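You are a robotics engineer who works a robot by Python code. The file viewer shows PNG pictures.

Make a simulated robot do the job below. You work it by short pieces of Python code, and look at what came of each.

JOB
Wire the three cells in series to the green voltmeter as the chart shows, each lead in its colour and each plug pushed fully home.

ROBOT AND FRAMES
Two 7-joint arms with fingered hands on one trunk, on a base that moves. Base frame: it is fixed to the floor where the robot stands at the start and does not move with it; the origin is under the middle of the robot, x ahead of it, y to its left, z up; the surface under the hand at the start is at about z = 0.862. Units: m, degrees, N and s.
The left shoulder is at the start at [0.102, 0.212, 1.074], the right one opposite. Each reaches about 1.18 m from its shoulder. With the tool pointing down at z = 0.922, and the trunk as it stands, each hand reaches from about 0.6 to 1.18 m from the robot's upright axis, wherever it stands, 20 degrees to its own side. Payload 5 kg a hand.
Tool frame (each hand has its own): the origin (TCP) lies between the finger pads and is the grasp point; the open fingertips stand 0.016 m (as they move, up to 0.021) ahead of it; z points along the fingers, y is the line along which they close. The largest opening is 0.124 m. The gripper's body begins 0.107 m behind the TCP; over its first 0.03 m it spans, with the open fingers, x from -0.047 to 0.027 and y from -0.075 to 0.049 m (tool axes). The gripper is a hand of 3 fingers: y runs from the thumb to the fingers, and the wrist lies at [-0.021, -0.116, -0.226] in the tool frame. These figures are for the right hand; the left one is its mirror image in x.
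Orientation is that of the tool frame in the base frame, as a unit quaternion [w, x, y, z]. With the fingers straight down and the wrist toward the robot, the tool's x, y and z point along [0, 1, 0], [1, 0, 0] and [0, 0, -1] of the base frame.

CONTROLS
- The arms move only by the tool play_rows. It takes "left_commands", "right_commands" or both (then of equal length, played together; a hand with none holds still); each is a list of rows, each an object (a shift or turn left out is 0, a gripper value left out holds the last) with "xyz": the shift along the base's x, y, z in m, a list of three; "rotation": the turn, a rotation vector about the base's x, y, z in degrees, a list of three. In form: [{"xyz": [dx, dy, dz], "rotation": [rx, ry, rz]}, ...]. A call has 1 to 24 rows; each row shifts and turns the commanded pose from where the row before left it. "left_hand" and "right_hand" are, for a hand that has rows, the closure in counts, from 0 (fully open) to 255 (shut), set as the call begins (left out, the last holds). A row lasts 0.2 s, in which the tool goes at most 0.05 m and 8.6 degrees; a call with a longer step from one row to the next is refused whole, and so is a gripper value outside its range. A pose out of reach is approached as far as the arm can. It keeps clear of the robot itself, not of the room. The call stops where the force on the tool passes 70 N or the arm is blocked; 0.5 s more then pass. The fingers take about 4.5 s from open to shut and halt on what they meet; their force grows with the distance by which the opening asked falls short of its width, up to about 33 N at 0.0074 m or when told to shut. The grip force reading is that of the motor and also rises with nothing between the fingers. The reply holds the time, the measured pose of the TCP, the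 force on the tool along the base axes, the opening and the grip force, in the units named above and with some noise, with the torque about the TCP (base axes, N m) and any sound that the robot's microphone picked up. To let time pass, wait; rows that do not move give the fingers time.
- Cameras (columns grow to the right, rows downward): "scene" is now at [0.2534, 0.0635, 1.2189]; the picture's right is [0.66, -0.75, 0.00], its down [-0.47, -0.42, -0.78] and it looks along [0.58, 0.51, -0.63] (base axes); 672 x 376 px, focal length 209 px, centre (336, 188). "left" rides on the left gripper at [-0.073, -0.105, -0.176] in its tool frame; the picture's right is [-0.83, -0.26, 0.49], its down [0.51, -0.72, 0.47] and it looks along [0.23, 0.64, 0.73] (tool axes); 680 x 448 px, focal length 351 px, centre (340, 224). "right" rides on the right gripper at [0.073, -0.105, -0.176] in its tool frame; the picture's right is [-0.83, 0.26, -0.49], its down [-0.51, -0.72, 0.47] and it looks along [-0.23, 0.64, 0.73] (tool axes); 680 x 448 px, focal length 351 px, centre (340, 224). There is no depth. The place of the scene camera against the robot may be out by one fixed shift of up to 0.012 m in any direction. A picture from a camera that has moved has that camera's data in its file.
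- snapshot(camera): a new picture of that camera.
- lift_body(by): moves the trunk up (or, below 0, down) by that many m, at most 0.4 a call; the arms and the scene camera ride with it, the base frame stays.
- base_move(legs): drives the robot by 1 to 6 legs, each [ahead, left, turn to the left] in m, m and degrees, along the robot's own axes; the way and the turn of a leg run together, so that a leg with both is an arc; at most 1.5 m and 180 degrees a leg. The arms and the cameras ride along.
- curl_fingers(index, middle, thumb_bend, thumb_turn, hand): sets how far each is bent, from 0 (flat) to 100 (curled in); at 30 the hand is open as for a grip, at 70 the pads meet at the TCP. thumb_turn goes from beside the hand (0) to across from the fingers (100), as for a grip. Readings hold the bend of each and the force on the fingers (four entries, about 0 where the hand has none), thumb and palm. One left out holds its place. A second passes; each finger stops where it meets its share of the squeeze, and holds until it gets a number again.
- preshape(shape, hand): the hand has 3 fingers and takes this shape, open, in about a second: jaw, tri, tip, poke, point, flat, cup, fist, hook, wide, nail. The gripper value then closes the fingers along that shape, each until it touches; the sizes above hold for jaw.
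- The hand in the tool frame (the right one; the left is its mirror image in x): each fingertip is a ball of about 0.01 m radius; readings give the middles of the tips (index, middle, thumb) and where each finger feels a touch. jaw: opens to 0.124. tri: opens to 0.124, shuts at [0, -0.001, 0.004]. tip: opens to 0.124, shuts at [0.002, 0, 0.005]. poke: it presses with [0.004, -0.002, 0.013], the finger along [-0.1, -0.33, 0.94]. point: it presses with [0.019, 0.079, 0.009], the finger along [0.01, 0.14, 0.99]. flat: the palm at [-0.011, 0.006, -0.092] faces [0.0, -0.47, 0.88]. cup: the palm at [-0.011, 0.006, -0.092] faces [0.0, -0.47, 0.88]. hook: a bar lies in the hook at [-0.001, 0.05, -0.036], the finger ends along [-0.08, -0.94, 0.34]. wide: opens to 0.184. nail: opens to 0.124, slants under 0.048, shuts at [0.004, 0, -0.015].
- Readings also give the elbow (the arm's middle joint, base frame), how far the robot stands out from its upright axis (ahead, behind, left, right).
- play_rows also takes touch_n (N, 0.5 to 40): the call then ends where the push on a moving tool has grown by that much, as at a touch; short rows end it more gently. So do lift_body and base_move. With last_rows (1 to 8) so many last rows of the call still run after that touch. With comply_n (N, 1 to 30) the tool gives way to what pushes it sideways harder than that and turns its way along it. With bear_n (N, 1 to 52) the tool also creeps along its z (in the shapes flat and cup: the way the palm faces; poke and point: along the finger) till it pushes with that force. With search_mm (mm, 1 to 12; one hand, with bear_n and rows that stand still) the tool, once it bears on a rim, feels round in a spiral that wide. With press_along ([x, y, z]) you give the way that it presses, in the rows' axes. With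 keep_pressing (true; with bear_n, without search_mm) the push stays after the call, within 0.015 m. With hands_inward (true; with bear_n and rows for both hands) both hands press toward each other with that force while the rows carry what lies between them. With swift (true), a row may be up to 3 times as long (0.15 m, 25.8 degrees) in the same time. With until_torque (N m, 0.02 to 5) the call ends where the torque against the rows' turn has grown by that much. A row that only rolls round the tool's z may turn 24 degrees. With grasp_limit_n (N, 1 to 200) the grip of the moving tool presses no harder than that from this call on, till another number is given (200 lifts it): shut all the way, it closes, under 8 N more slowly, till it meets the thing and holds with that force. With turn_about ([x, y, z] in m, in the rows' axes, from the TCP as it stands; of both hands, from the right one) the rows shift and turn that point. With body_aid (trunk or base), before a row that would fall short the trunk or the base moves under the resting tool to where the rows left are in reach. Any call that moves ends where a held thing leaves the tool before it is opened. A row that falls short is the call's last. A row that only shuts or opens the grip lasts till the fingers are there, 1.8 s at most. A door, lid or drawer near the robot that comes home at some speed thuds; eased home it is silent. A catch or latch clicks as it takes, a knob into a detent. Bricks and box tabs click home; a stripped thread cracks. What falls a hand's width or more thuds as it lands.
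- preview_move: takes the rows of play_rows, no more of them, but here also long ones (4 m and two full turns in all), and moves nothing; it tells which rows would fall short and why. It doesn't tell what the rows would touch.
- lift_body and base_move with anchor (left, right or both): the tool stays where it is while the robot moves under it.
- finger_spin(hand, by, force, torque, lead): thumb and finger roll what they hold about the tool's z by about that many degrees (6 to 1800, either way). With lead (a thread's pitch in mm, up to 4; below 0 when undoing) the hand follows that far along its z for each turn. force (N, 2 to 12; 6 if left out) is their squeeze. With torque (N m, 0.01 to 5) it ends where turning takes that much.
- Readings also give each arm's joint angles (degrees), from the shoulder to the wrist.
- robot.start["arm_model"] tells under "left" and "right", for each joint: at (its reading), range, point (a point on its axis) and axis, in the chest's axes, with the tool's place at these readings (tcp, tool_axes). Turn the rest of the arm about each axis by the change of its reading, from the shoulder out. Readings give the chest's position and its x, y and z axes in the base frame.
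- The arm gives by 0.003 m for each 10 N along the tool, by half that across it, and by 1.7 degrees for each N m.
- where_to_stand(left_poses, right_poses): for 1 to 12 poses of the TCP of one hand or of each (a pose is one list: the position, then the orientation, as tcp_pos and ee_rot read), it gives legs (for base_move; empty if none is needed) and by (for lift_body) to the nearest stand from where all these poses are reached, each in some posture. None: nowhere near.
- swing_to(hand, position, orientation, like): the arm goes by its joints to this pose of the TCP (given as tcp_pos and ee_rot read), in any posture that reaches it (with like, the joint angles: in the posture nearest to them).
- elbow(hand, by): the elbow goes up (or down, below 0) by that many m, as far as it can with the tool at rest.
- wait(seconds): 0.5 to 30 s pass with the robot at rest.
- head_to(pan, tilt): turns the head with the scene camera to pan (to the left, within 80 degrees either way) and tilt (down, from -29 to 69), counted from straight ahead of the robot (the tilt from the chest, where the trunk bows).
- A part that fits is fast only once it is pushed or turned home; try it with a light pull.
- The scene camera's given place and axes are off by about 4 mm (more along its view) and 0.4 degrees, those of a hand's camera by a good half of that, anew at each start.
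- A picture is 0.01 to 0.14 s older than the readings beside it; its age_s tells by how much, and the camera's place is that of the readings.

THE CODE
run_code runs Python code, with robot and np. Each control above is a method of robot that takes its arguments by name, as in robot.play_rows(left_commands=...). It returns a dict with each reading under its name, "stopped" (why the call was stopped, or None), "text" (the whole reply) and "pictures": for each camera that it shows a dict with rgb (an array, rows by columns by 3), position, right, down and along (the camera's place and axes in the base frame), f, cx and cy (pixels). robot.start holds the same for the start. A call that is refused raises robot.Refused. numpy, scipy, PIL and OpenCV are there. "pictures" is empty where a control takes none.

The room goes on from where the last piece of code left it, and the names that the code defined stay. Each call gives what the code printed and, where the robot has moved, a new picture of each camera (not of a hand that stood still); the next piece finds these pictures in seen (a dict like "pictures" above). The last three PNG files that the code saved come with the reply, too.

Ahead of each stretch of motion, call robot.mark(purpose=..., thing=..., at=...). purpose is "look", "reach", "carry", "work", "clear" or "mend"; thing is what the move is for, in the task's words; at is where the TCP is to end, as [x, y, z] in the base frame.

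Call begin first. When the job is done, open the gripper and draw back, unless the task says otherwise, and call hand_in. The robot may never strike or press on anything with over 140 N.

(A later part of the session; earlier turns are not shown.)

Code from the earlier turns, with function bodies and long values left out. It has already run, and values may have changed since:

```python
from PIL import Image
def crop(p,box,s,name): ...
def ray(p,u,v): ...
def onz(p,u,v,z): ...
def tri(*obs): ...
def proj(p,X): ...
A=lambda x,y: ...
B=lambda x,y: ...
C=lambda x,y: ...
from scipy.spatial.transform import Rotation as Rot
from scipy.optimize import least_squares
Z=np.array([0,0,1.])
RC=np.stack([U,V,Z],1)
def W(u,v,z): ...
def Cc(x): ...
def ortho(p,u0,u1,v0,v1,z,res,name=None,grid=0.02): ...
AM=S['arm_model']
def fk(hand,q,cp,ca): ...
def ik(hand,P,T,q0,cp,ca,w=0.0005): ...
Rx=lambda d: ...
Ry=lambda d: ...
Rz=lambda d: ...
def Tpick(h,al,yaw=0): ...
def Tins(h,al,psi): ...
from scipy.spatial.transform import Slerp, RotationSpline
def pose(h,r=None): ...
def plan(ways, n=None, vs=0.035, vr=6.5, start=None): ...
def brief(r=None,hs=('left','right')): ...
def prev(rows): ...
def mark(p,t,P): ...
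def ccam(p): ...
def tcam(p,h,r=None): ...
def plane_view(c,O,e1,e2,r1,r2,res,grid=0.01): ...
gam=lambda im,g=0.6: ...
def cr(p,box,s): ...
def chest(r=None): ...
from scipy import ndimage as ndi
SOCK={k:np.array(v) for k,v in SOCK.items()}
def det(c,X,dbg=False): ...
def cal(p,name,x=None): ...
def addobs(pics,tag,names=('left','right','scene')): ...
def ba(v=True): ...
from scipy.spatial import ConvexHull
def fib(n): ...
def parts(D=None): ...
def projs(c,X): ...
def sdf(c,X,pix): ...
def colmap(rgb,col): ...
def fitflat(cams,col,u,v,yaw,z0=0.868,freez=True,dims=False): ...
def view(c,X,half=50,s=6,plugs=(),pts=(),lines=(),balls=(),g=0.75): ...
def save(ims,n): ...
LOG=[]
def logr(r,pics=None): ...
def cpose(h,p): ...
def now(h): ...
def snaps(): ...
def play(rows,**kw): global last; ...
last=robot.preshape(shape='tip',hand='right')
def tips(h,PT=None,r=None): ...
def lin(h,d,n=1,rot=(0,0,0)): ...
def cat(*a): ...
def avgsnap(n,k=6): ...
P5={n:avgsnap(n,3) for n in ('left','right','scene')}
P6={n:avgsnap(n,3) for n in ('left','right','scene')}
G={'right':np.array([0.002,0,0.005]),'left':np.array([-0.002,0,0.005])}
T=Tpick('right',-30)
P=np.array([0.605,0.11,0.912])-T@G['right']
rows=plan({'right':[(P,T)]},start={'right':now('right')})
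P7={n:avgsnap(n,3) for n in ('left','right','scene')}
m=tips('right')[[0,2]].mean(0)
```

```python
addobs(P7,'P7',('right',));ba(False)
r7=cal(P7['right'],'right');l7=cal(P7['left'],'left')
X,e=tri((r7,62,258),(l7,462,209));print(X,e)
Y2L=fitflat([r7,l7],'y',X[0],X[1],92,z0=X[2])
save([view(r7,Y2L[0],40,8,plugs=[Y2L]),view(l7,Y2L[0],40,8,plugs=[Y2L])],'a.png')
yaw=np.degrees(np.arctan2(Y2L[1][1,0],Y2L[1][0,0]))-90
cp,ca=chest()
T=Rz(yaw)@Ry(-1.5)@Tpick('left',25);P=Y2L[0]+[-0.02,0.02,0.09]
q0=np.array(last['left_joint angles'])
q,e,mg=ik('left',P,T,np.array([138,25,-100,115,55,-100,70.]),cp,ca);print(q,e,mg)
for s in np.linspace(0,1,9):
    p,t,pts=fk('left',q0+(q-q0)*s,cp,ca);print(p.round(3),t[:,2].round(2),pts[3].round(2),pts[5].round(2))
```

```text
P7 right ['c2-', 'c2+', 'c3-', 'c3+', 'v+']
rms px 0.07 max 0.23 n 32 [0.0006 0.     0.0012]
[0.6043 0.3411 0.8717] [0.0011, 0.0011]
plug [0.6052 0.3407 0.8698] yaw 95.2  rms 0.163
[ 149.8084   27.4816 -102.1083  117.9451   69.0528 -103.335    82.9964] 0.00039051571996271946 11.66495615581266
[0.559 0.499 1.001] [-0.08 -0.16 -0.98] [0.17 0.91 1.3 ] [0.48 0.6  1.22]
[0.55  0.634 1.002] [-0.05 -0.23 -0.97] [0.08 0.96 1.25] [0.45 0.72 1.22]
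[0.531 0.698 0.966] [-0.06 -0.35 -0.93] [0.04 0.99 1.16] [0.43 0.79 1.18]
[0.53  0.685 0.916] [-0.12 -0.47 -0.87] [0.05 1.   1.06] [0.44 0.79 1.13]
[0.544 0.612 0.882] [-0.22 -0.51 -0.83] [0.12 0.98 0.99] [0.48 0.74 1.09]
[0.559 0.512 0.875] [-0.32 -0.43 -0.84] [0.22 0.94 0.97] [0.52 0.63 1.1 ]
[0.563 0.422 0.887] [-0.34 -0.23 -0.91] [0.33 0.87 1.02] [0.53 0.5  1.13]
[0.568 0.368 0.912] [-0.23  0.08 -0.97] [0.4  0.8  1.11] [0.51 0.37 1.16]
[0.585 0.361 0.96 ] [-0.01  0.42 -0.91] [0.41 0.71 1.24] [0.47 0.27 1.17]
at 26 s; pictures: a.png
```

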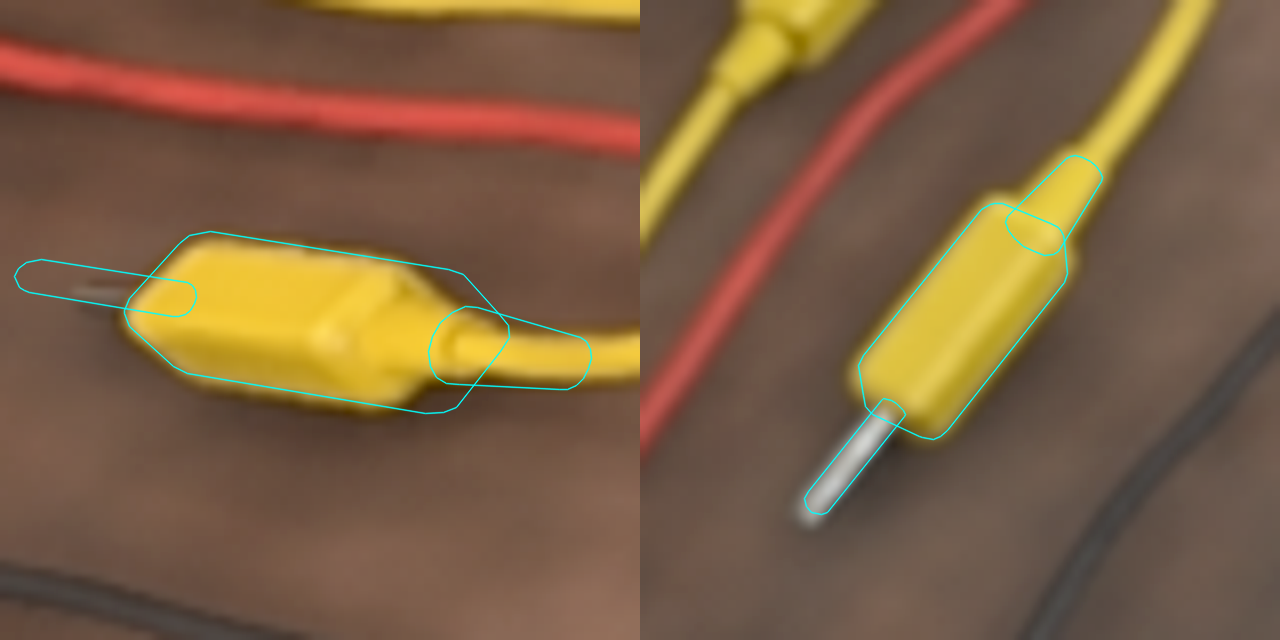

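```python
def chroma(rgb,col):
    f=rgb.astype(float);R,G,B=f[...,0],f[...,1],f[...,2]
    return {'y':np.minimum(R,G*1.15)-B,'r':R-G,'k':-G}[col]
def edgepts(c,P,R,col,rad):
    # edge points looked for along the normals of the model's outline
    b,bo,pi=[p@R.T+P for p in parts()];im=chroma(c['rgb'],col);out=[]
    for X,O in((b,bo),(bo,b)):
        Q=projs(c,X);H=Q[ConvexHull(Q).vertices];H=np.vstack([H,H[:1]]);d=np.r_[0,np.cumsum(np.linalg.norm(np.diff(H,axis=0),axis=1))]
        for s in np.arange(0,d[-1],1.0):
            i=min(np.searchsorted(d,s,'right')-1,len(H)-2);t=(H[i+1]-H[i])/(d[i+1]-d[i]);p=H[i]+t*(s-d[i]);n=np.array([t[1],-t[0]])
            if sdf(c,O,p[None])[0]<1.0: continue
            k=np.arange(-rad,rad+.01,0.2);pp=p+k[:,None]*n
            v=ndi.map_coordinates(im,[pp[:,1]-.5,pp[:,0]-.5],order=1,mode='nearest');g=-ndi.gaussian_filter1d(v,3,order=1,mode='nearest')/0.2
            j=np.argmax(g)
            if g[j]>(5 if col=='k' else 12) and 0<j<len(k)-1: out.append(pp[j])
    return np.array(out).reshape(-1,2)
def fit6(cams,col,P,R,keys=(),sp=0.004,sr=10,rads=(5,3,2,1.6),v=True):
    # keys: (cam, model x in m, u, v)
    P0,R0=np.array(P,float),R;x=np.zeros(6);pr=parts()
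    g=lambda x:(P0+x[:3]*1e-3,Rot.from_rotvec(x[3:]*0.03).as_matrix()@R0)
    for rad in ((0,) if keys else ())+tuple(rads):
        E=[(c,edgepts(c,*g(x),col,rad)) for c in cams] if rad else []
        def f(y):
            y=y-1;P,R=g(y);b,bo=pr[0]@R.T+P,pr[1]@R.T+P;o=[]
            for c,e in E:
                if len(e):
                    d=np.minimum(sdf(c,b,e),sdf(c,bo,e));s_=max(rad/4,0.5);o+=list(np.sign(d)*np.sqrt(np.log1p((d/s_)**2))*0.6)
            for c,mx,u,v_ in keys: o+=list((projs(c,P+R[:,0]*mx)-[u,v_])/0.4)
            return np.r_[o,y[:3]*1e-3/sp,y[3:]*0.03/np.radians(sr)]
        s=least_squares(f,x+1,x_scale=1,max_nfev=15);x=s.x-1
    P,R=g(x)
    if v: print('plug',P,'axis',R[:,0].round(3),'side',R[:,1].round(3),'tip',P+R[:,0]*0.034,'sd',np.sqrt(np.diag(np.linalg.inv(s.jac.T@s.jac))).round(2),[len(e) for c,e in E])
    return P,R
def pix(c,X,half,s,x,y):
    uv=projs(c,np.array(X,float));return int(uv[0])-half+x/s,int(uv[1])-half+y/s
Y2L=fit6([r7,l7],'y',[0.605,0.342,0.871],Rz(95)@Ry(11))
m=tips('right')[[0,2]].mean(0);s7=cal(P7['scene'],'scene')
HR=fit6([r7,l7],'y',m+[0,0.007,-0.002],Rz(-90)@Ry(70))
save([view(r7,Y2L[0],35,8,plugs=[Y2L]),view(l7,Y2L[0],35,8,plugs=[Y2L])],'a.png')
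save([view(r7,m,50,6,plugs=[HR]),view(l7,m,30,10,plugs=[HR]),view(s7,m,25,12,plugs=[HR])],'b.png')
def inhand(h,PR,PT=None):
    P,T=PT or now(h);return T.T@(PR[0]-P),T.T@PR[1]
print(inhand('right',HR))
def ike(hand,P,T,q0,q3):
    rg=np.array(AM[hand]['range'])
    def f(q):
        p,t,_=fk(hand,q,cp,ca)
        return np.r_[(p-P)*10,Rot.from_matrix(t@T.T).as_rotvec()*2,0.002*(q[2]-q3)]
    r=least_squares(f,np.clip(q0,rg[:,0]+.1,rg[:,1]-.1),bounds=(rg[:,0],rg[:,1]));return r.x,np.linalg.norm(r.fun[:6])
for P in ([0.56,0.42,1.0],[0.53,0.45,1.08],[0.5,0.45,1.15],[0.56,0.42,0.94]):
  for q3 in (-40,-60,-80,-100,-125):
    q,e=ike('left',np.array(P),Tpick('left',0),np.array([125,45,q3,120,60,-90,70.]),q3)
    pp=np.array([fk('left',q0+(q-q0)*s,cp,ca)[0] for s in np.linspace(0,1,15)])
    print(P,q.round(),round(e,3),pp.min(0).round(3),pp.max(0).round(3))
```

```text
plug [0.604  0.3412 0.8714] axis [ 0.017  0.969 -0.246] side [-1.     0.013 -0.018] tip [0.6046 0.3742 0.863 ] sd [0.12 0.22 0.23 0.34 1.31 0.36] [105, 100]
plug [0.6063 0.118  0.9089] axis [ 0.031 -0.351 -0.936] side [ 0.995  0.103 -0.006] tip [0.6074 0.1061 0.8771] sd [0.13 0.17 0.27 0.34 0.7  1.59] [80, 66]
(array([0.0074, 0.0002, 0.0117]), array([[-0.7732,  0.085 , -0.6284],
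       [ 0.0298,  0.9948,  0.0979],
       [ 0.6334,  0.0569, -0.7717]]))
[0.56, 0.42, 1.0] [ 108.   39.  -45.  128.   57. -115.   64.] 0.001 [0.515 0.42  0.916] [0.563 0.706 1.008]
[0.56, 0.42, 1.0] [ 120.   46.  -60.  128.   64. -104.   71.] 0.0 [0.517 0.42  0.93 ] [0.561 0.698 1.01 ]
[0.56, 0.42, 1.0] [137.  50. -80. 128.  70. -92.  76.] 0.0 [0.521 0.42  0.944] [0.56  0.691 1.014]
[0.56, 0.42, 1.0] [ 155.   50. -100.  128.   75.  -81.   80.] 0.0 [0.525 0.42  0.955] [0.56  0.683 1.017]
[0.56, 0.42, 1.0] [ 170.   46. -118.  128.   79.  -69.   83.] 0.0 [0.532 0.4   0.964] [0.56  0.677 1.019]
[0.53, 0.45, 1.08] [ 120.   44.  -46.  127.   70. -115.   67.] 0.001 [0.507 0.45  0.982] [0.559 0.696 1.08 ]
[0.53, 0.45, 1.08] [ 131.   50.  -60.  127.   75. -105.   70.] 0.0 [0.509 0.45  0.992] [0.559 0.691 1.08 ]
[0.53, 0.45, 1.08] [148.  53. -80. 127.  81. -94.  73.] 0.0 [0.513 0.45  1.001] [0.559 0.687 1.08 ]
[0.53, 0.45, 1.08] [ 165.   53. -100.  127.   85.  -83.   74.] 0.0 [0.518 0.45  1.001] [0.559 0.681 1.08 ]
[0.53, 0.45, 1.08] [ 170.   53. -106.  127.   86.  -79.   75.] 0.001 [0.52  0.444 1.001] [0.559 0.679 1.08 ]
[0.5, 0.45, 1.15] [ 132.   45.  -51.  125.   80. -115.   71.] 0.002 [0.5   0.45  1.001] [0.559 0.691 1.15 ]
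[0.5, 0.45, 1.15] [ 140.   49.  -60.  125.   84. -108.   72.] 0.0 [0.5   0.45  1.001] [0.559 0.688 1.15 ]
[0.5, 0.45, 1.15] [157.  53. -80. 125.  89. -96.  72.] 0.0 [0.5   0.45  1.001] [0.559 0.684 1.15 ]
[0.5, 0.45, 1.15] [170.  53. -95. 125.  93. -88.  72.] 0.0 [0.5   0.45  1.001] [0.559 0.68  1.15 ]
[0.5, 0.45, 1.15] [170.  53. -95. 125.  93. -88.  72.] 0.002 [0.5   0.45  1.001] [0.559 0.68  1.15 ]
[0.56, 0.42, 0.94] [  97.   37.  -41.  130.   48. -115.   61.] 0.0 [0.512 0.42  0.871] [0.561 0.711 1.002]
[0.56, 0.42, 0.94] [ 112.   46.  -60.  130.   57. -102.   71.] 0.0 [0.513 0.42  0.888] [0.56  0.699 1.004]
[0.56, 0.42, 0.94] [130.  51. -80. 130.  63. -91.  78.] 0.0 [0.517 0.42  0.901] [0.56  0.693 1.006]
[0.56, 0.42, 0.94] [ 148.   51. -100.  130.   67.  -80.   83.] 0.0 [0.522 0.42  0.912] [0.56  0.685 1.008]
[0.56, 0.42, 0.94] [ 169.   44. -125.  130.   72.  -64.   89.] 0.0 [0.532 0.383 0.926] [0.56  0.675 1.011]
at 26 s; pictures: a.png, b.png
```

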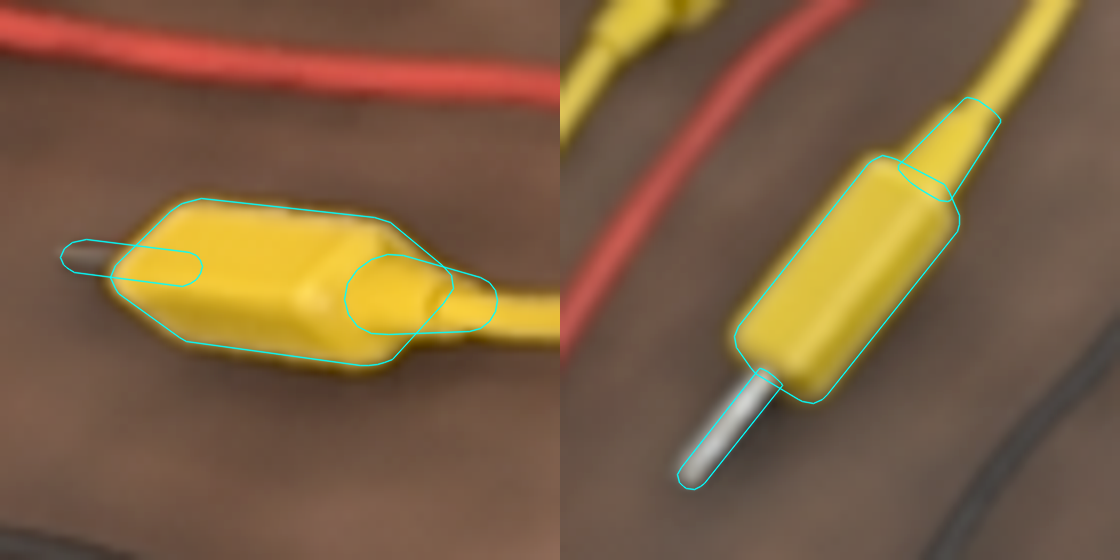

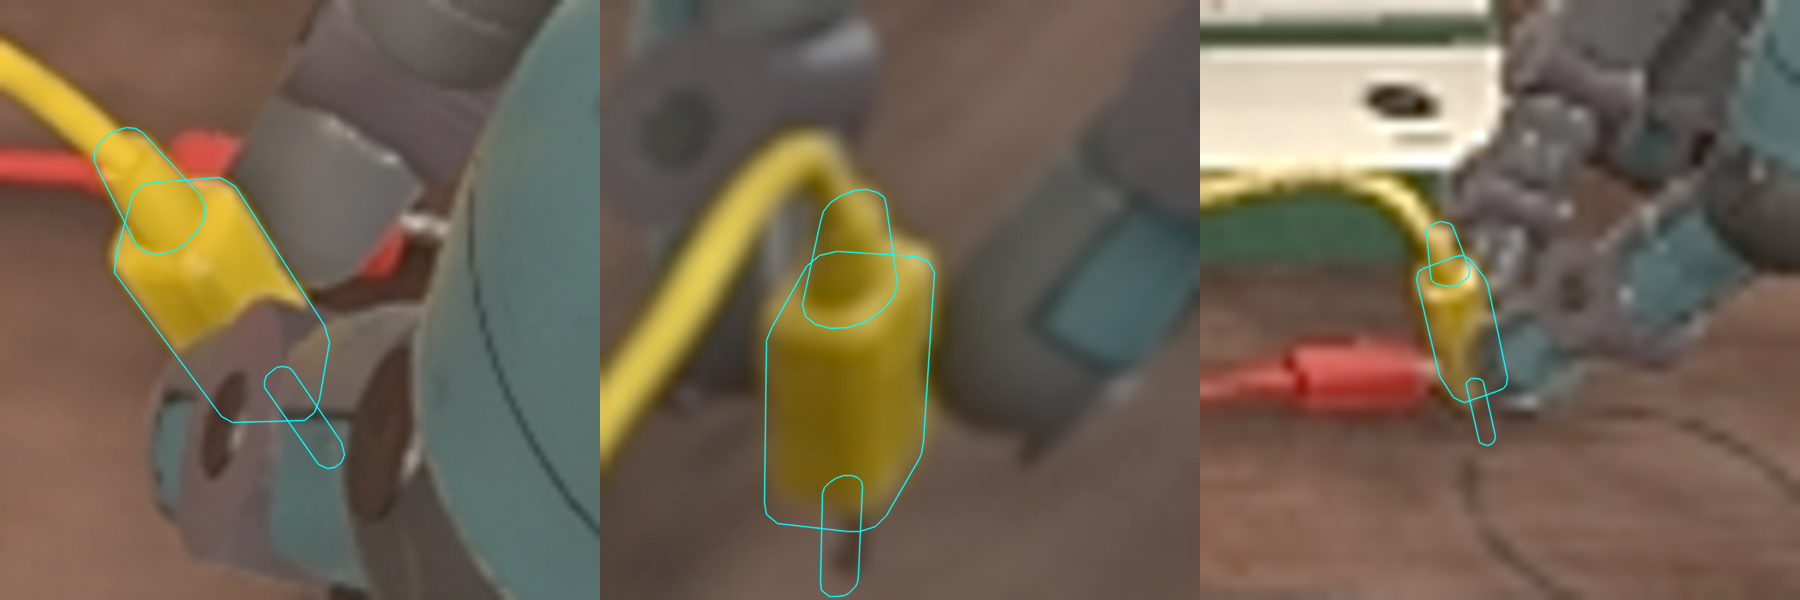

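```python
def quat(T):
    q=Rot.from_matrix(RC@T).as_quat();return [float(q[3]),float(q[0]),float(q[1]),float(q[2])]
Tg=Rz(0)@Ry(-2)@Tpick('left',28);Pg=Y2L[0]+[0,0.002,0.024]-Tg@G['left']
mark('reach','yellow lead plug',Pg-[0,0,0.02])
P=np.array([0.53,0.44,1.06]);T=Tpick('left',0);q,e=ike('left',P,T,np.array([145,52,-80,127,79,-93,73.]),-82)
last=robot.swing_to(hand='left',position=W(*P).tolist(),orientation=quat(T),like=q.round(1).tolist());brief()
rows=plan({'left':[(Pg,Tg)]},start={'left':now('left')});x=prev(rows)
if not last['stopped'] and x['text'].startswith('every row'):
    r=play(rows)
```

```text
t 34.4 stopped: None
  >> right_touch: [[0.0037, 0.0067, 0.0066], -, [0.0032, -0.0051, 0.0061]]
left P [0.53   0.4397 1.0615] z [ 0.001 -0.002 -1.   ] y [1.    0.002 0.001] F [-0.  -0.9  0.7] M [ 0.02 -0.02 -0.01] w 0.025 f 0.0 [0.1, 0.1, 0.0, 0.0, 0.0, 0.0]
    tips [[-0.0012, 0.0234, 0.0055], [0.0126, -0.0042, -0.0559], [0.0003, -0.0241, 0.0042]] q [143.9, 52.5, -78.5, 128.6, 77.8, -94.1, 74.9] elb [0.31 0.88 1.17]
right P [0.6056 0.1056 0.9171] z [ 0.003  0.501 -0.865] y [1.    0.    0.003] F [ 0.1 -0.4  0.4] M [0.02 0.   0.  ] w 0.0067 f 8.3 [6.5, 0.1, 0.0, 0.1, 6.3, 0.1]
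    tips [[0.0033, 0.0141, 0.0045], [-0.012, -0.0029, -0.0716], [0.0012, -0.0135, 0.0026]] q [121.3, 71.4, -80.1, 122.9, 74.9, -50.9, 66.3] elb [ 0.18 -0.34  1.06]
7 rows: every row is in reach
left fingertips at the last pose, as now bent (base frame): [[0.471, 0.539, 0.895], [0.45, 0.514, 0.955], [0.427, 0.524, 0.895]]
t 36.2 stopped: None
  >> right_touch: [[0.0029, 0.0081, 0.0062], -, [0.0025, -0.0051, 0.0058]]
  >> left joints allow a turn about the tool's z of: [240.0, -110.0]
left P [0.6049 0.3436 0.8997] z [ 0.025  0.473 -0.881] y [1.    0.001 0.029] F [-0.5  0.3  0.4] M [0.03 0.01 0.  ] w 0.025 f 0.1 [0.0, 0.1, 0.0, 0.0, 0.0, 0.0]
    tips [[-0.0012, 0.0234, 0.0055], [0.0126, -0.0042, -0.0559], [0.0003, -0.0241, 0.0042]] q [143.0, 24.9, -103.6, 116.2, 60.4, -102.3, 79.6] elb [0.44 0.69 1.19]
at 37 s; pictures: scene, left
```

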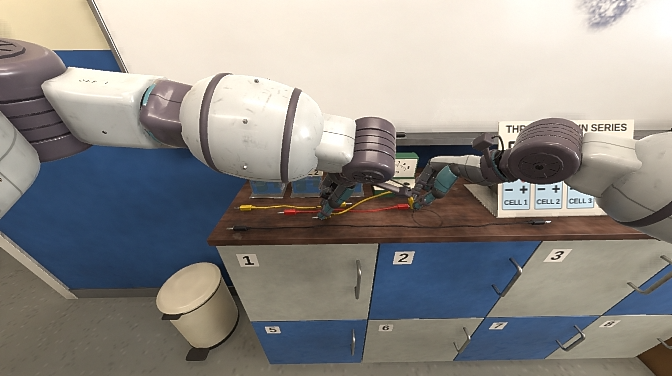

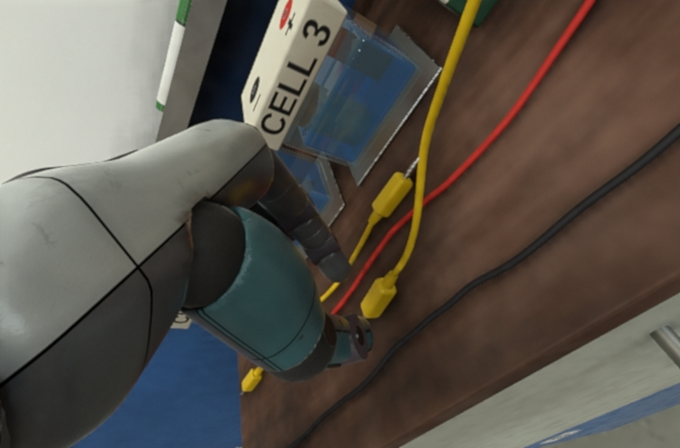

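```python
def look(tag=None,k=3):
    global PP,cl,cr_,cs
    PP={n:avgsnap(n,k) for n in ('left','right','scene')}
    if tag: addobs(PP,tag,('left','right'));ba(False)
    cl,cr_,cs=[cal(PP[n],n) for n in ('left','right','scene')]
    return PP
P8=look('P8')
tl=tips('left');print(tl)
Y2L=fit6([cl,cr_,cal(P7['left'],'left')],'y',*Y2L)
m=tl[[0,2]].mean(0)
save([view(cl,m,60,6,plugs=[Y2L],balls=[(tl[0],.009),(tl[2],.009)]),view(cr_,m,60,6,plugs=[Y2L],balls=[(tl[0],.009),(tl[2],.009)])],'a.png')
save([gam(cr(cr_,(0,0,260,300),4))],'b.png')
```

```text
P8 left []
rms px 0.07 max 0.23 n 32 [0.0006 0.     0.0012]
[[0.6276 0.344  0.8951]
 [0.5981 0.3274 0.9549]
 [0.58   0.3449 0.8955]]
plug [0.604  0.3411 0.8722] axis [ 0.018  0.969 -0.246] side [-0.999  0.008 -0.041] tip [0.6046 0.3741 0.8639] sd [0.12 0.18 0.18 0.25 1.05 0.35] [127, 101, 99]
at 37 s; pictures: a.png, b.png
```

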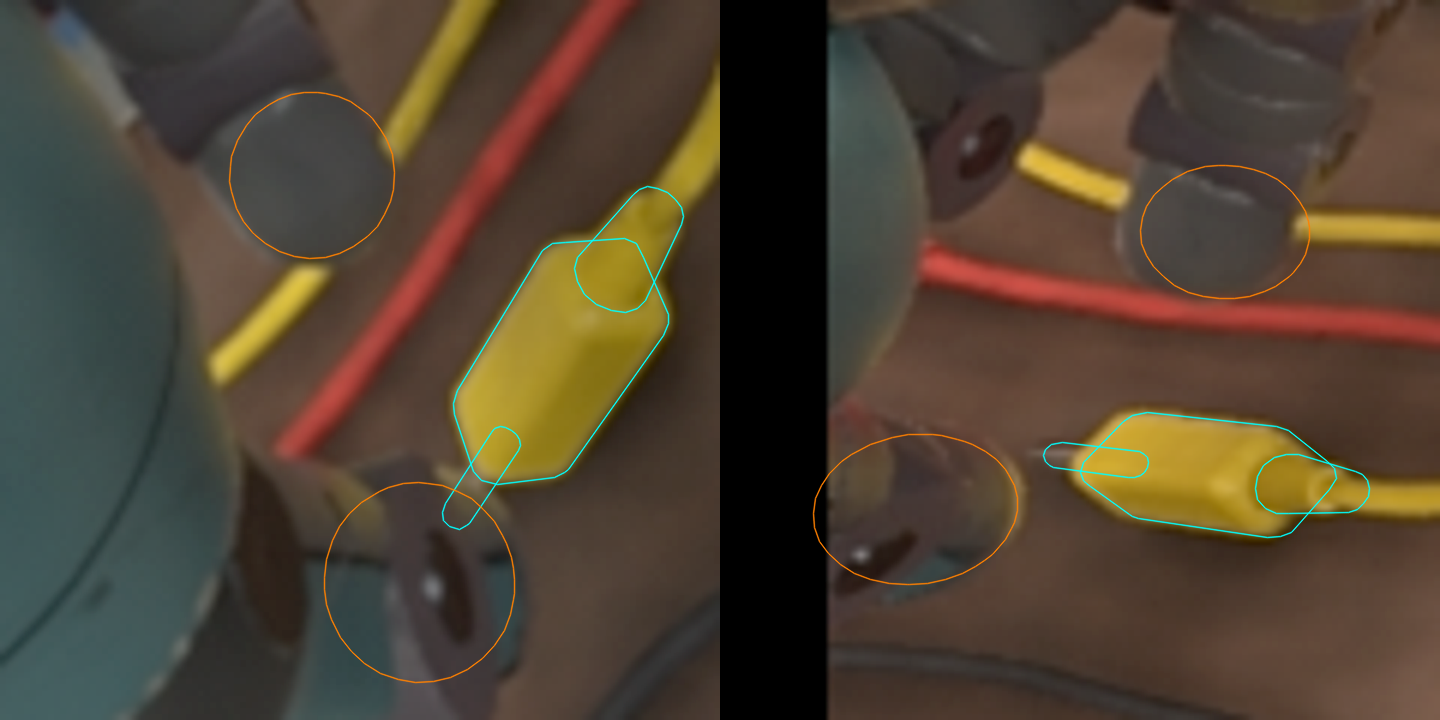

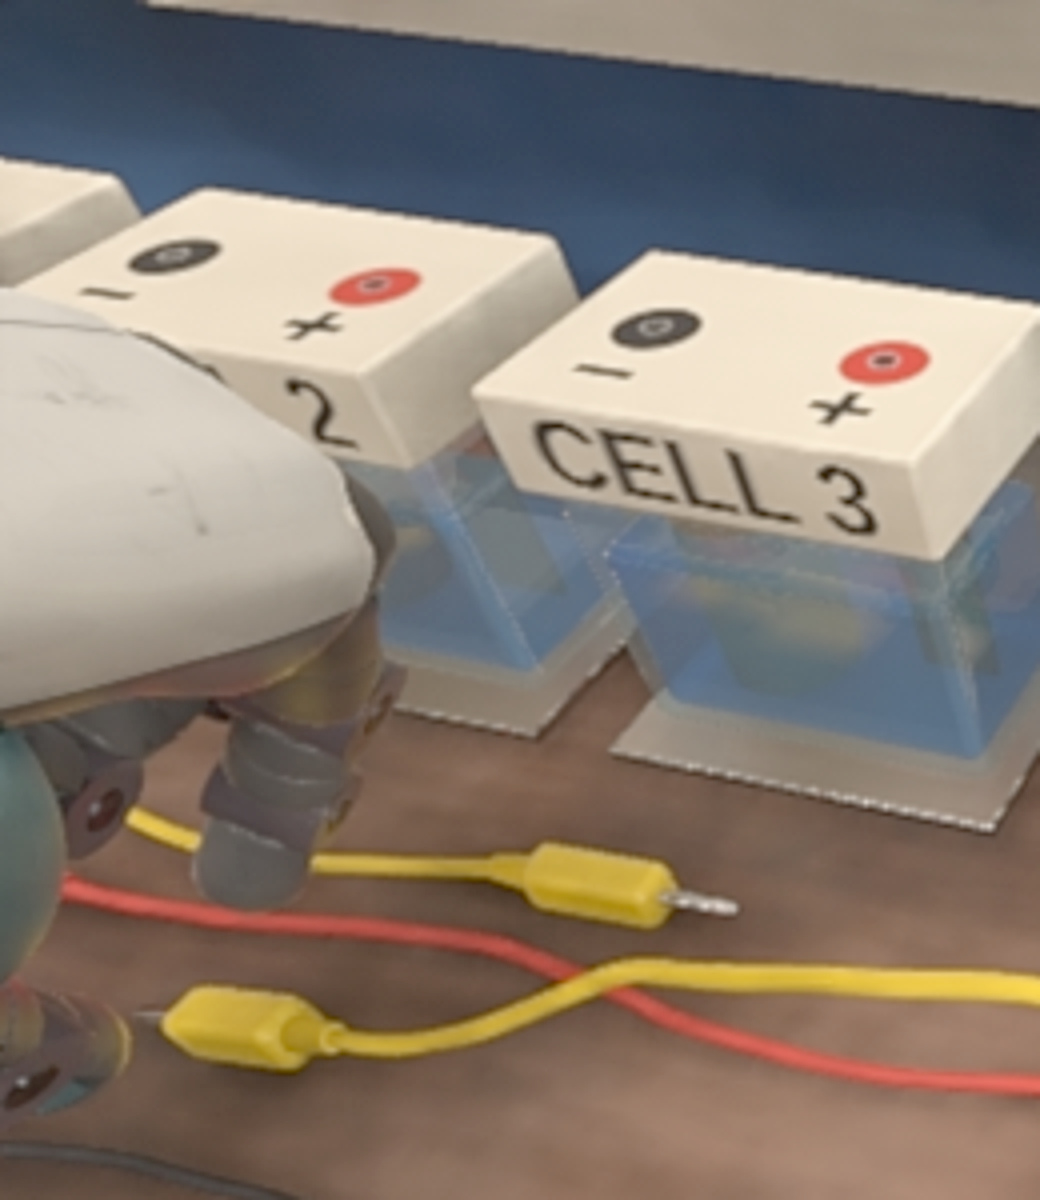

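```python
r=play(cat(lin('left',[0.0,-0.003,-0.014],3),lin('left',[0,0,-0.012],8)),touch_n=2.5,left_hand=208)
print(tips('left'))
r=play(lin('left',[0,0,0],8),left_hand=255,grasp_limit_n=20,bear_n=3,press_along=[0,0,-1])
print(tips('left'))
look();m=tips('left')[[0,2]].mean(0)
save([view(cl,m,50,7),view(cr_,m,50,7)],'a.png')
```

```text
t 39.0 stopped: stopped in row 9 (left hand): the force on the tool changed by as much as was asked; the commanded pose now lies on the row's line, as far along as the tool got
  >> right_touch: [[0.0035, 0.0069, 0.0059], -, [0.0026, -0.0053, 0.006]]
  >> left joints allow a turn about the tool's z of: [240.0, -100.0]
  >> stopped in row 9 (left hand): the force on the tool changed by as much as was asked; the commanded pose now lies on the row's line, as far along as the tool got
left P [0.6042 0.3403 0.8804] z [ 0.026  0.472 -0.881] y [ 1.    -0.001  0.029] F [-0.  -0.1  0.7] M [-0.06  0.02  0.01] w 0.0227 f 0.1 [0.1, 0.1, 0.0, 0.1, 0.1, 0.0]
    tips [[-0.0018, 0.022, 0.0047], [0.0126, -0.0048, -0.0563], [-0.0002, -0.0218, 0.0031]] q [141.3, 24.4, -104.1, 116.1, 58.7, -102.0, 80.6] elb [0.44 0.68 1.18]
[[0.6265 0.3393 0.8757]
 [0.5979 0.3233 0.9355]
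 [0.5827 0.3399 0.8766]]
t 42.0 stopped: None
  >> left_mean force: [0.19, 0.84, 3.09]
  >> left_touch: [[-0.0024, 0.0088, 0.0055], -, [0.0002, -0.0055, 0.0022]]
  >> right_mean force: [0.05, 0.15, -0.49]
  >> right_touch: [[0.0031, 0.0064, 0.0063], -, [0.0027, -0.0046, 0.006]]
  >> left joints allow a turn about the tool's z of: [240.0, -100.0]
left P [0.6045 0.34   0.88  ] z [ 0.029  0.471 -0.881] y [0.999 0.    0.033] F [0.2 0.2 2.7] M [ 0.01 -0.07  0.01] w 0.0085 f 20.1 [20.0, 0.0, 0.0, 0.0, 16.7, 0.1]
    tips [[-0.0029, 0.0131, 0.0054], [0.0118, -0.0032, -0.0707], [0.0005, -0.0134, 0.0033]] q [141.2, 24.3, -104.2, 116.1, 58.5, -102.1, 80.7] elb [0.45 0.68 1.18]
[[0.6171 0.3397 0.8732]
 [0.5984 0.3169 0.9467]
 [0.5905 0.3417 0.8758]]
at 42 s; pictures: scene, left, a.png
```

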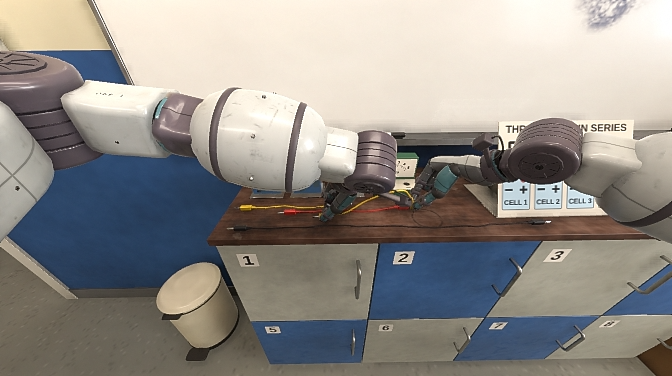

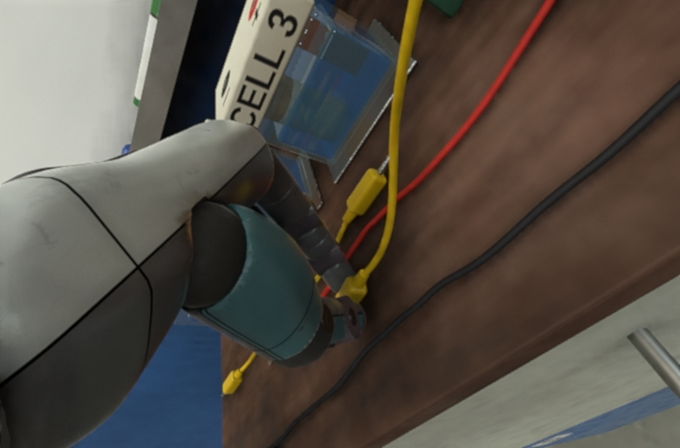

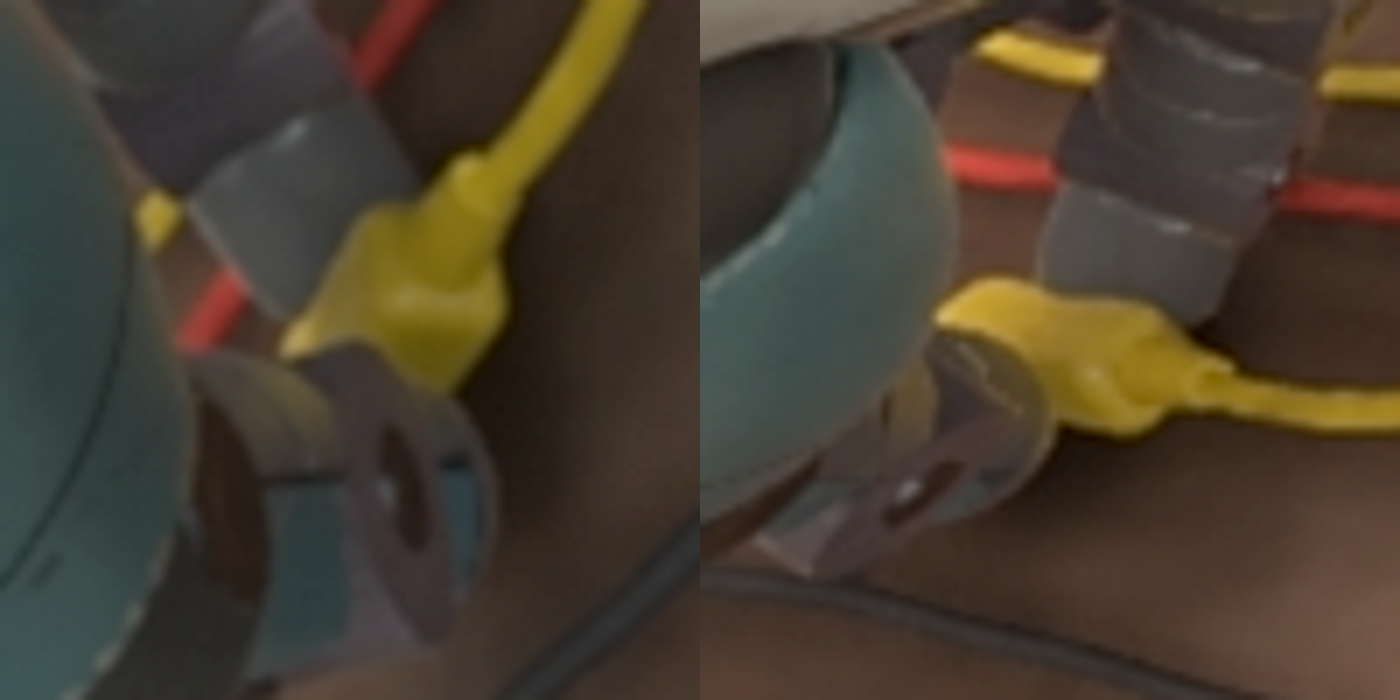

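```python
HS=np.array([(0.003,0.014,0.005,.01),(0.006,0.024,-0.012,.012),(0.008,0.031,-0.025,.011),(0.01,0.038,-0.038,.014),(0.012,0.039,-0.063,.013),(0.015,0.038,-0.088,.017),
(-0.017,0.038,-0.09,.018),(-0.015,0.033,-0.067,.013),(-0.014,0.025,-0.045,.014),(-0.013,0,-0.048,.012),(-0.012,-0.003,-0.071,.01),
(0,-0.0135,0.003,.011),(0,-0.024,-0.012,.014),(0,-0.033,-0.027,.012),(0,-0.042,-0.042,.017),(0.005,-0.038,-0.07,.024),(0.008,-0.03,-0.1,.022),
(-0.005,0.01,-0.11,.032),(-0.01,-0.025,-0.125,.034),(-0.02,-0.06,-0.15,.038),(-0.021,-0.083,-0.182,.045),(-0.021,-0.116,-0.226,.058),(0.078,-0.113,-0.186,.028),(0.03,-0.1,-0.185,.02)])
def spheres(h,P,T,q=None):
    s=HS.copy()
    if h=='left': s[:,0]*=-1
    s[:,:3]=s[:,:3]@T.T+P
    if q is not None:
        pts=fk(h,q,*chest())[2]
        s=np.vstack([s]+[np.r_[pts[5]+(pts[3]-pts[5])*t,r_] for t,r_ in((.15,.045),(.3,.06),(.45,.068),(.6,.06),(.8,.06),(1,.08))])
    return s
BOX={'c1':((0.709,0.476,0.86),(0.776,0.576,0.956)),'c2':((0.710,0.351,0.86),(0.777,0.451,0.956)),'c3':((0.711,0.226,0.86),(0.778,0.326,0.956)),
'm':((0.699,0.06,0.86),(0.79,0.191,0.8905)),'mp':((0.757,0.06,0.86),(0.792,0.191,0.968)),'tray':((0.81,-1,0.985),(0.9,0.95,1.02)),'wall':((0.88,-2,0),(1,3,3)),'top':((0.535,-1,0),(0.9,0.607,0.862)),
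'chart1':((0.608,-0.49,0.86),(0.78,-0.113,0.91)),'chart2':((0.635,-0.49,0.86),(0.78,-0.113,0.97)),'chart3':((0.665,-0.49,0.86),(0.78,-0.113,1.03)),'chart4':((0.695,-0.49,0.86),(0.78,-0.113,1.09))}
def clear(s,n=3):
    o=[]
    for k,(a,b) in BOX.items():
        d=np.linalg.norm(s[:,:3]-np.clip(s[:,:3],a,b),axis=1)-s[:,3];o.append((round(float(d.min()),3),k,int(d.argmin())))
    return sorted(o)[:n]
def hh(a,b):
    d=np.linalg.norm(a[:,None,:3]-b[None,:,:3],axis=2)-a[:,None,3]-b[None,:,3];return round(float(d.min()),3),tuple(int(i) for i in np.unravel_index(d.argmin(),d.shape))
def vcam(h,P,T):
    t=np.mean([l[1] for l in LOG if l[0]==h],0);R=T@Rot.from_matrix([l[2] for l in LOG if l[0]==h]).mean().as_matrix()
    return dict(position=P+T@t,right=R[:,0],down=R[:,1],along=R[:,2],f=350.7,cx=340,cy=224)
def vis(c,X,*ss):
    s=np.vstack(ss);o=c['position'];L=np.linalg.norm(X-o);d=(X-o)/L
    s=s[np.linalg.norm(s[:,:3]-o,axis=1)>0.05];t=np.clip((s[:,:3]-o)@d,0,L)
    return projs(c,X).round().tolist(),round(float((np.linalg.norm(o+t[:,None]*d-s[:,:3],axis=1)-s[:,3]).min()),3)
def inspose(h,sock,psi,up):
    p,R=IH[h];a=R[:,0];T=Tins(h,40,psi);b=T@a
    ax=np.cross(b,-Z);T=Rot.from_rotvec(ax/np.linalg.norm(ax)*np.arccos(-b[2])).as_matrix()@T
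    X=SOCK[sock] if isinstance(sock,str) else np.array(sock)
    return X+[0,0,up]-T@(p+a*0.034),T
HL=fit6([cl,cr_],'y',*Y2L)
IH={'left':inhand('left',HL),'right':inhand('right',HR)};print(IH['left'])
cp,ca=chest()
for psi in (50,65,80,90):
    a=inspose('left','c2+',psi,0.01);b=inspose('right','c3-',psi,0.01)
    ql,e1,m1=ik('left',*a,np.array(last['left_joint angles']),cp,ca);qr,e2,m2=ik('right',*b,np.array(last['right_joint angles']),cp,ca)
    sa,sb=spheres('left',*a,ql),spheres('right',*b,qr)
    print(psi,hh(sa,sb),clear(sa),clear(sb),ql.round(),qr.round())
    print('   ',vis(vcam('left',*a),SOCK['c3-'],sa,sb),vis(vcam('right',*b),SOCK['c2+'],sa,sb),vis(cs,SOCK['c2+'],sa,sb),vis(cs,SOCK['c3-'],sa,sb))
```

```text
plug [0.6052 0.3433 0.8708] axis [ 0.008  0.986 -0.167] side [-1.     0.012  0.022] tip [0.6054 0.3768 0.8651] sd [0.28 0.41 0.36 0.37 1.71 0.5 ] [76, 76]
(array([-0.0007,  0.0011,  0.0089]), array([[ 0.7917,  0.0354,  0.6098],
       [ 0.0019, -0.9985,  0.0556],
       [ 0.6109, -0.0429, -0.7906]]))
50 (0.037, (22, 22)) [(0.036, 'c2', 11), (0.047, 'tray', 1), (0.053, 'c3', 11)] [(0.035, 'c3', 11), (0.049, 'tray', 3), (0.054, 'c2', 11)] [102.  41. -53. 119.  31. -83. 120.] [105.  35. -56. 117.  30. -87. 122.]
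    ([411.0, 391.0], 0.007) ([262.0, 386.0], 0.004) ([315.0, 164.0], 0.024) ([339.0, 164.0], 0.021)
65 (0.052, (11, 11)) [(0.036, 'c2', 11), (0.036, 'tray', 3), (0.056, 'c3', 11)] [(0.035, 'c3', 11), (0.036, 'tray', 3), (0.058, 'c2', 11)] [101.  46. -51. 116.  44. -67. 105.] [103.  39. -53. 114.  42. -72. 107.]
    ([414.0, 367.0], 0.015) ([259.0, 362.0], 0.011) ([315.0, 164.0], 0.025) ([339.0, 164.0], 0.023)
80 (0.06, (11, 11)) [(0.026, 'tray', 3), (0.036, 'c2', 11), (0.058, 'c3', 11)] [(0.024, 'tray', 3), (0.035, 'c3', 11), (0.059, 'mp', 8)] [101.  48. -50. 109.  62. -57.  84.] [104.  41. -52. 108.  58. -61.  88.]
    ([410.0, 343.0], 0.022) ([262.0, 339.0], 0.018) ([315.0, 164.0], 0.025) ([339.0, 164.0], 0.024)
90 (0.06, (0, 0)) [(0.021, 'tray', 3), (0.036, 'c2', 11), (0.06, 'c3', 0)] [(0.018, 'tray', 3), (0.035, 'c3', 11), (0.062, 'c2', 0)] [103.  48. -51. 104.  77. -53.  67.] [104.  41. -51. 103.  71. -57.  72.]
    ([405.0, 329.0], 0.021) ([267.0, 324.0], 0.022) ([315.0, 164.0], 0.026) ([339.0, 164.0], 0.026)
at 42 s; pictures: none, as the robot has not moved
```

```python
def mid(T0,T1,s): return Slerp([0,1],Rot.from_matrix([T0,T1]))(s).as_matrix()
def at(h,X,T): return np.array(X)-T@G[h],T
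def simulate(rows,held=()):
    st={h:list(now(h)) for h in ('left','right')};q={h:np.array(last[h+'_joint angles']) for h in st};cp,ca=chest()
    n=len(next(iter(rows.values())));w={}
    for i in range(n):
        s={}
        for h in st:
            if h in rows:
                st[h][0]=st[h][0]+RC.T@rows[h][i]['xyz'];st[h][1]=Rot.from_rotvec(RC.T@rows[h][i]['rotation'],degrees=True).as_matrix()@st[h][1]
                q[h]=ik(h,*st[h],q[h],cp,ca)[0]
            s[h]=spheres(h,*st[h],q[h])
            if h in held:
                p,R=IH[h];s[h]=np.vstack([s[h],np.r_[st[h][0]+st[h][1]@(p+R[:,0]*0.032),0.002]])
            if h in rows:
                for d,k,j in clear(s[h],20):
                    if d<0.025 and d<w.get((h,k),(9,))[0]: w[(h,k)]=(d,j,i)
        d,j=hh(s['left'],s['right'])
        if d<w.get('hh',(9,))[0]: w['hh']=(d,j,i)
    print(w);return w
def both(): return {h:now(h) for h in ('left','right')}
a=inspose('left','c2+',68,0.012);b=inspose('right','c3-',68,0.012);st=both()
rows=plan({'left':[at('left',[0.604,0.338,0.91],mid(st['left'][1],a[1],0.1)),at('left',[0.66,0.36,1.0],mid(st['left'][1],a[1],0.7)),a],
           'right':[at('right',[0.606,0.125,0.935],mid(st['right'][1],b[1],0.1)),at('right',[0.66,0.24,1.005],mid(st['right'][1],b[1],0.7)),b]},start=st,vs=0.025)
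w=simulate(rows,('left','right'));x=prev(rows)
if x['text'].startswith('every row') and all(v[0]>0.004 for k,v in w.items() if k[1]!='top'):
    mark('carry','yellow lead',a[0])
    r=play(rows,grasp_limit_n=20)
    P9=look('P9')
    def held(h,PT=None):
        P,T=PT or now(h);return P+T@IH[h][0],T@IH[h][1]
    HL,HR=held('left'),held('right')
    save([view(cr_,HL[0]-[0,0,.01],50,6,plugs=[HL]),view(cl,HL[0],50,6,plugs=[HL]),view(cs,HL[0],25,12,plugs=[HL])],'a.png')
    save([view(cl,HR[0]-[0,0,.01],50,6,plugs=[HR]),view(cr_,HR[0],50,6,plugs=[HR]),view(cs,HR[0],25,12,plugs=[HR])],'b.png')
```

```text
{('left', 'top'): (0.014, 30, 0), ('right', 'top'): (0.023, 30, 0), 'hh': (0.053, (11, 11), 13), ('left', 'c2'): (0.012, 30, 11), ('right', 'c3'): (0.012, 30, 13)}
14 rows: every row is in reach
left fingertips at the last pose, as now bent (base frame): [[0.577, 0.617, 1.006], [0.519, 0.658, 1.04], [0.555, 0.603, 1.004]]
right fingertips at the last pose, as now bent (base frame): [[0.607, 0.531, 1.004], [0.589, 0.463, 1.042], [0.58, 0.529, 1.005]]
t 45.4 stopped: None
  >> left_touch: [[-0.0028, 0.0063, 0.0053], -, [-0.0008, -0.0049, 0.004]]
  >> right_touch: [[0.0037, 0.007, 0.005], -, [0.0026, -0.0051, 0.005]]
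  >> left joints allow a turn about the tool's z of: [360.0, -100.0]
  >> right joints allow a turn about the tool's z of: [90.0, -360.0]
left P [0.7385 0.3824 1.0063] z [ 0.295 -0.736 -0.609] y [ 0.927  0.375 -0.004] F [-1.4  0.2 -0.5] M [-0.06 -0.03  0.01] w 0.0086 f 8.6 [7.4, 0.0, 0.0, 0.0, 7.4, 0.0]
    tips [[-0.0028, 0.0149, 0.0049], [0.0118, -0.0032, -0.0707], [-0.0007, -0.0125, 0.0031]] q [123.5, 53.5, -79.0, 114.6, 49.9, -51.8, 114.4] elb [0.32 0.88 1.06]
right P [0.7356 0.2881 1.0043] z [ 0.273  0.723 -0.635] y [ 0.927 -0.375 -0.028] F [ 0.1 -0.8  0.2] M [ 0.04 -0.   -0.02] w 0.0091 f 9.3 [7.9, 0.1, 0.1, 0.0, 7.5, 0.0]
    tips [[0.0033, 0.0141, 0.0045], [-0.0124, -0.0017, -0.071], [0.0012, -0.0135, 0.0026]] q [121.6, 46.2, -75.9, 113.3, 48.8, -58.4, 115.5] elb [ 0.36 -0.23  1.05]
P9 left ['c3-']
P9 right ['c2+']
rms px 0.17 max 0.65 n 34 [ 0.0009 -0.0001  0.0014]
at 46 s; pictures: scene, right, left, a.png, b.png
```

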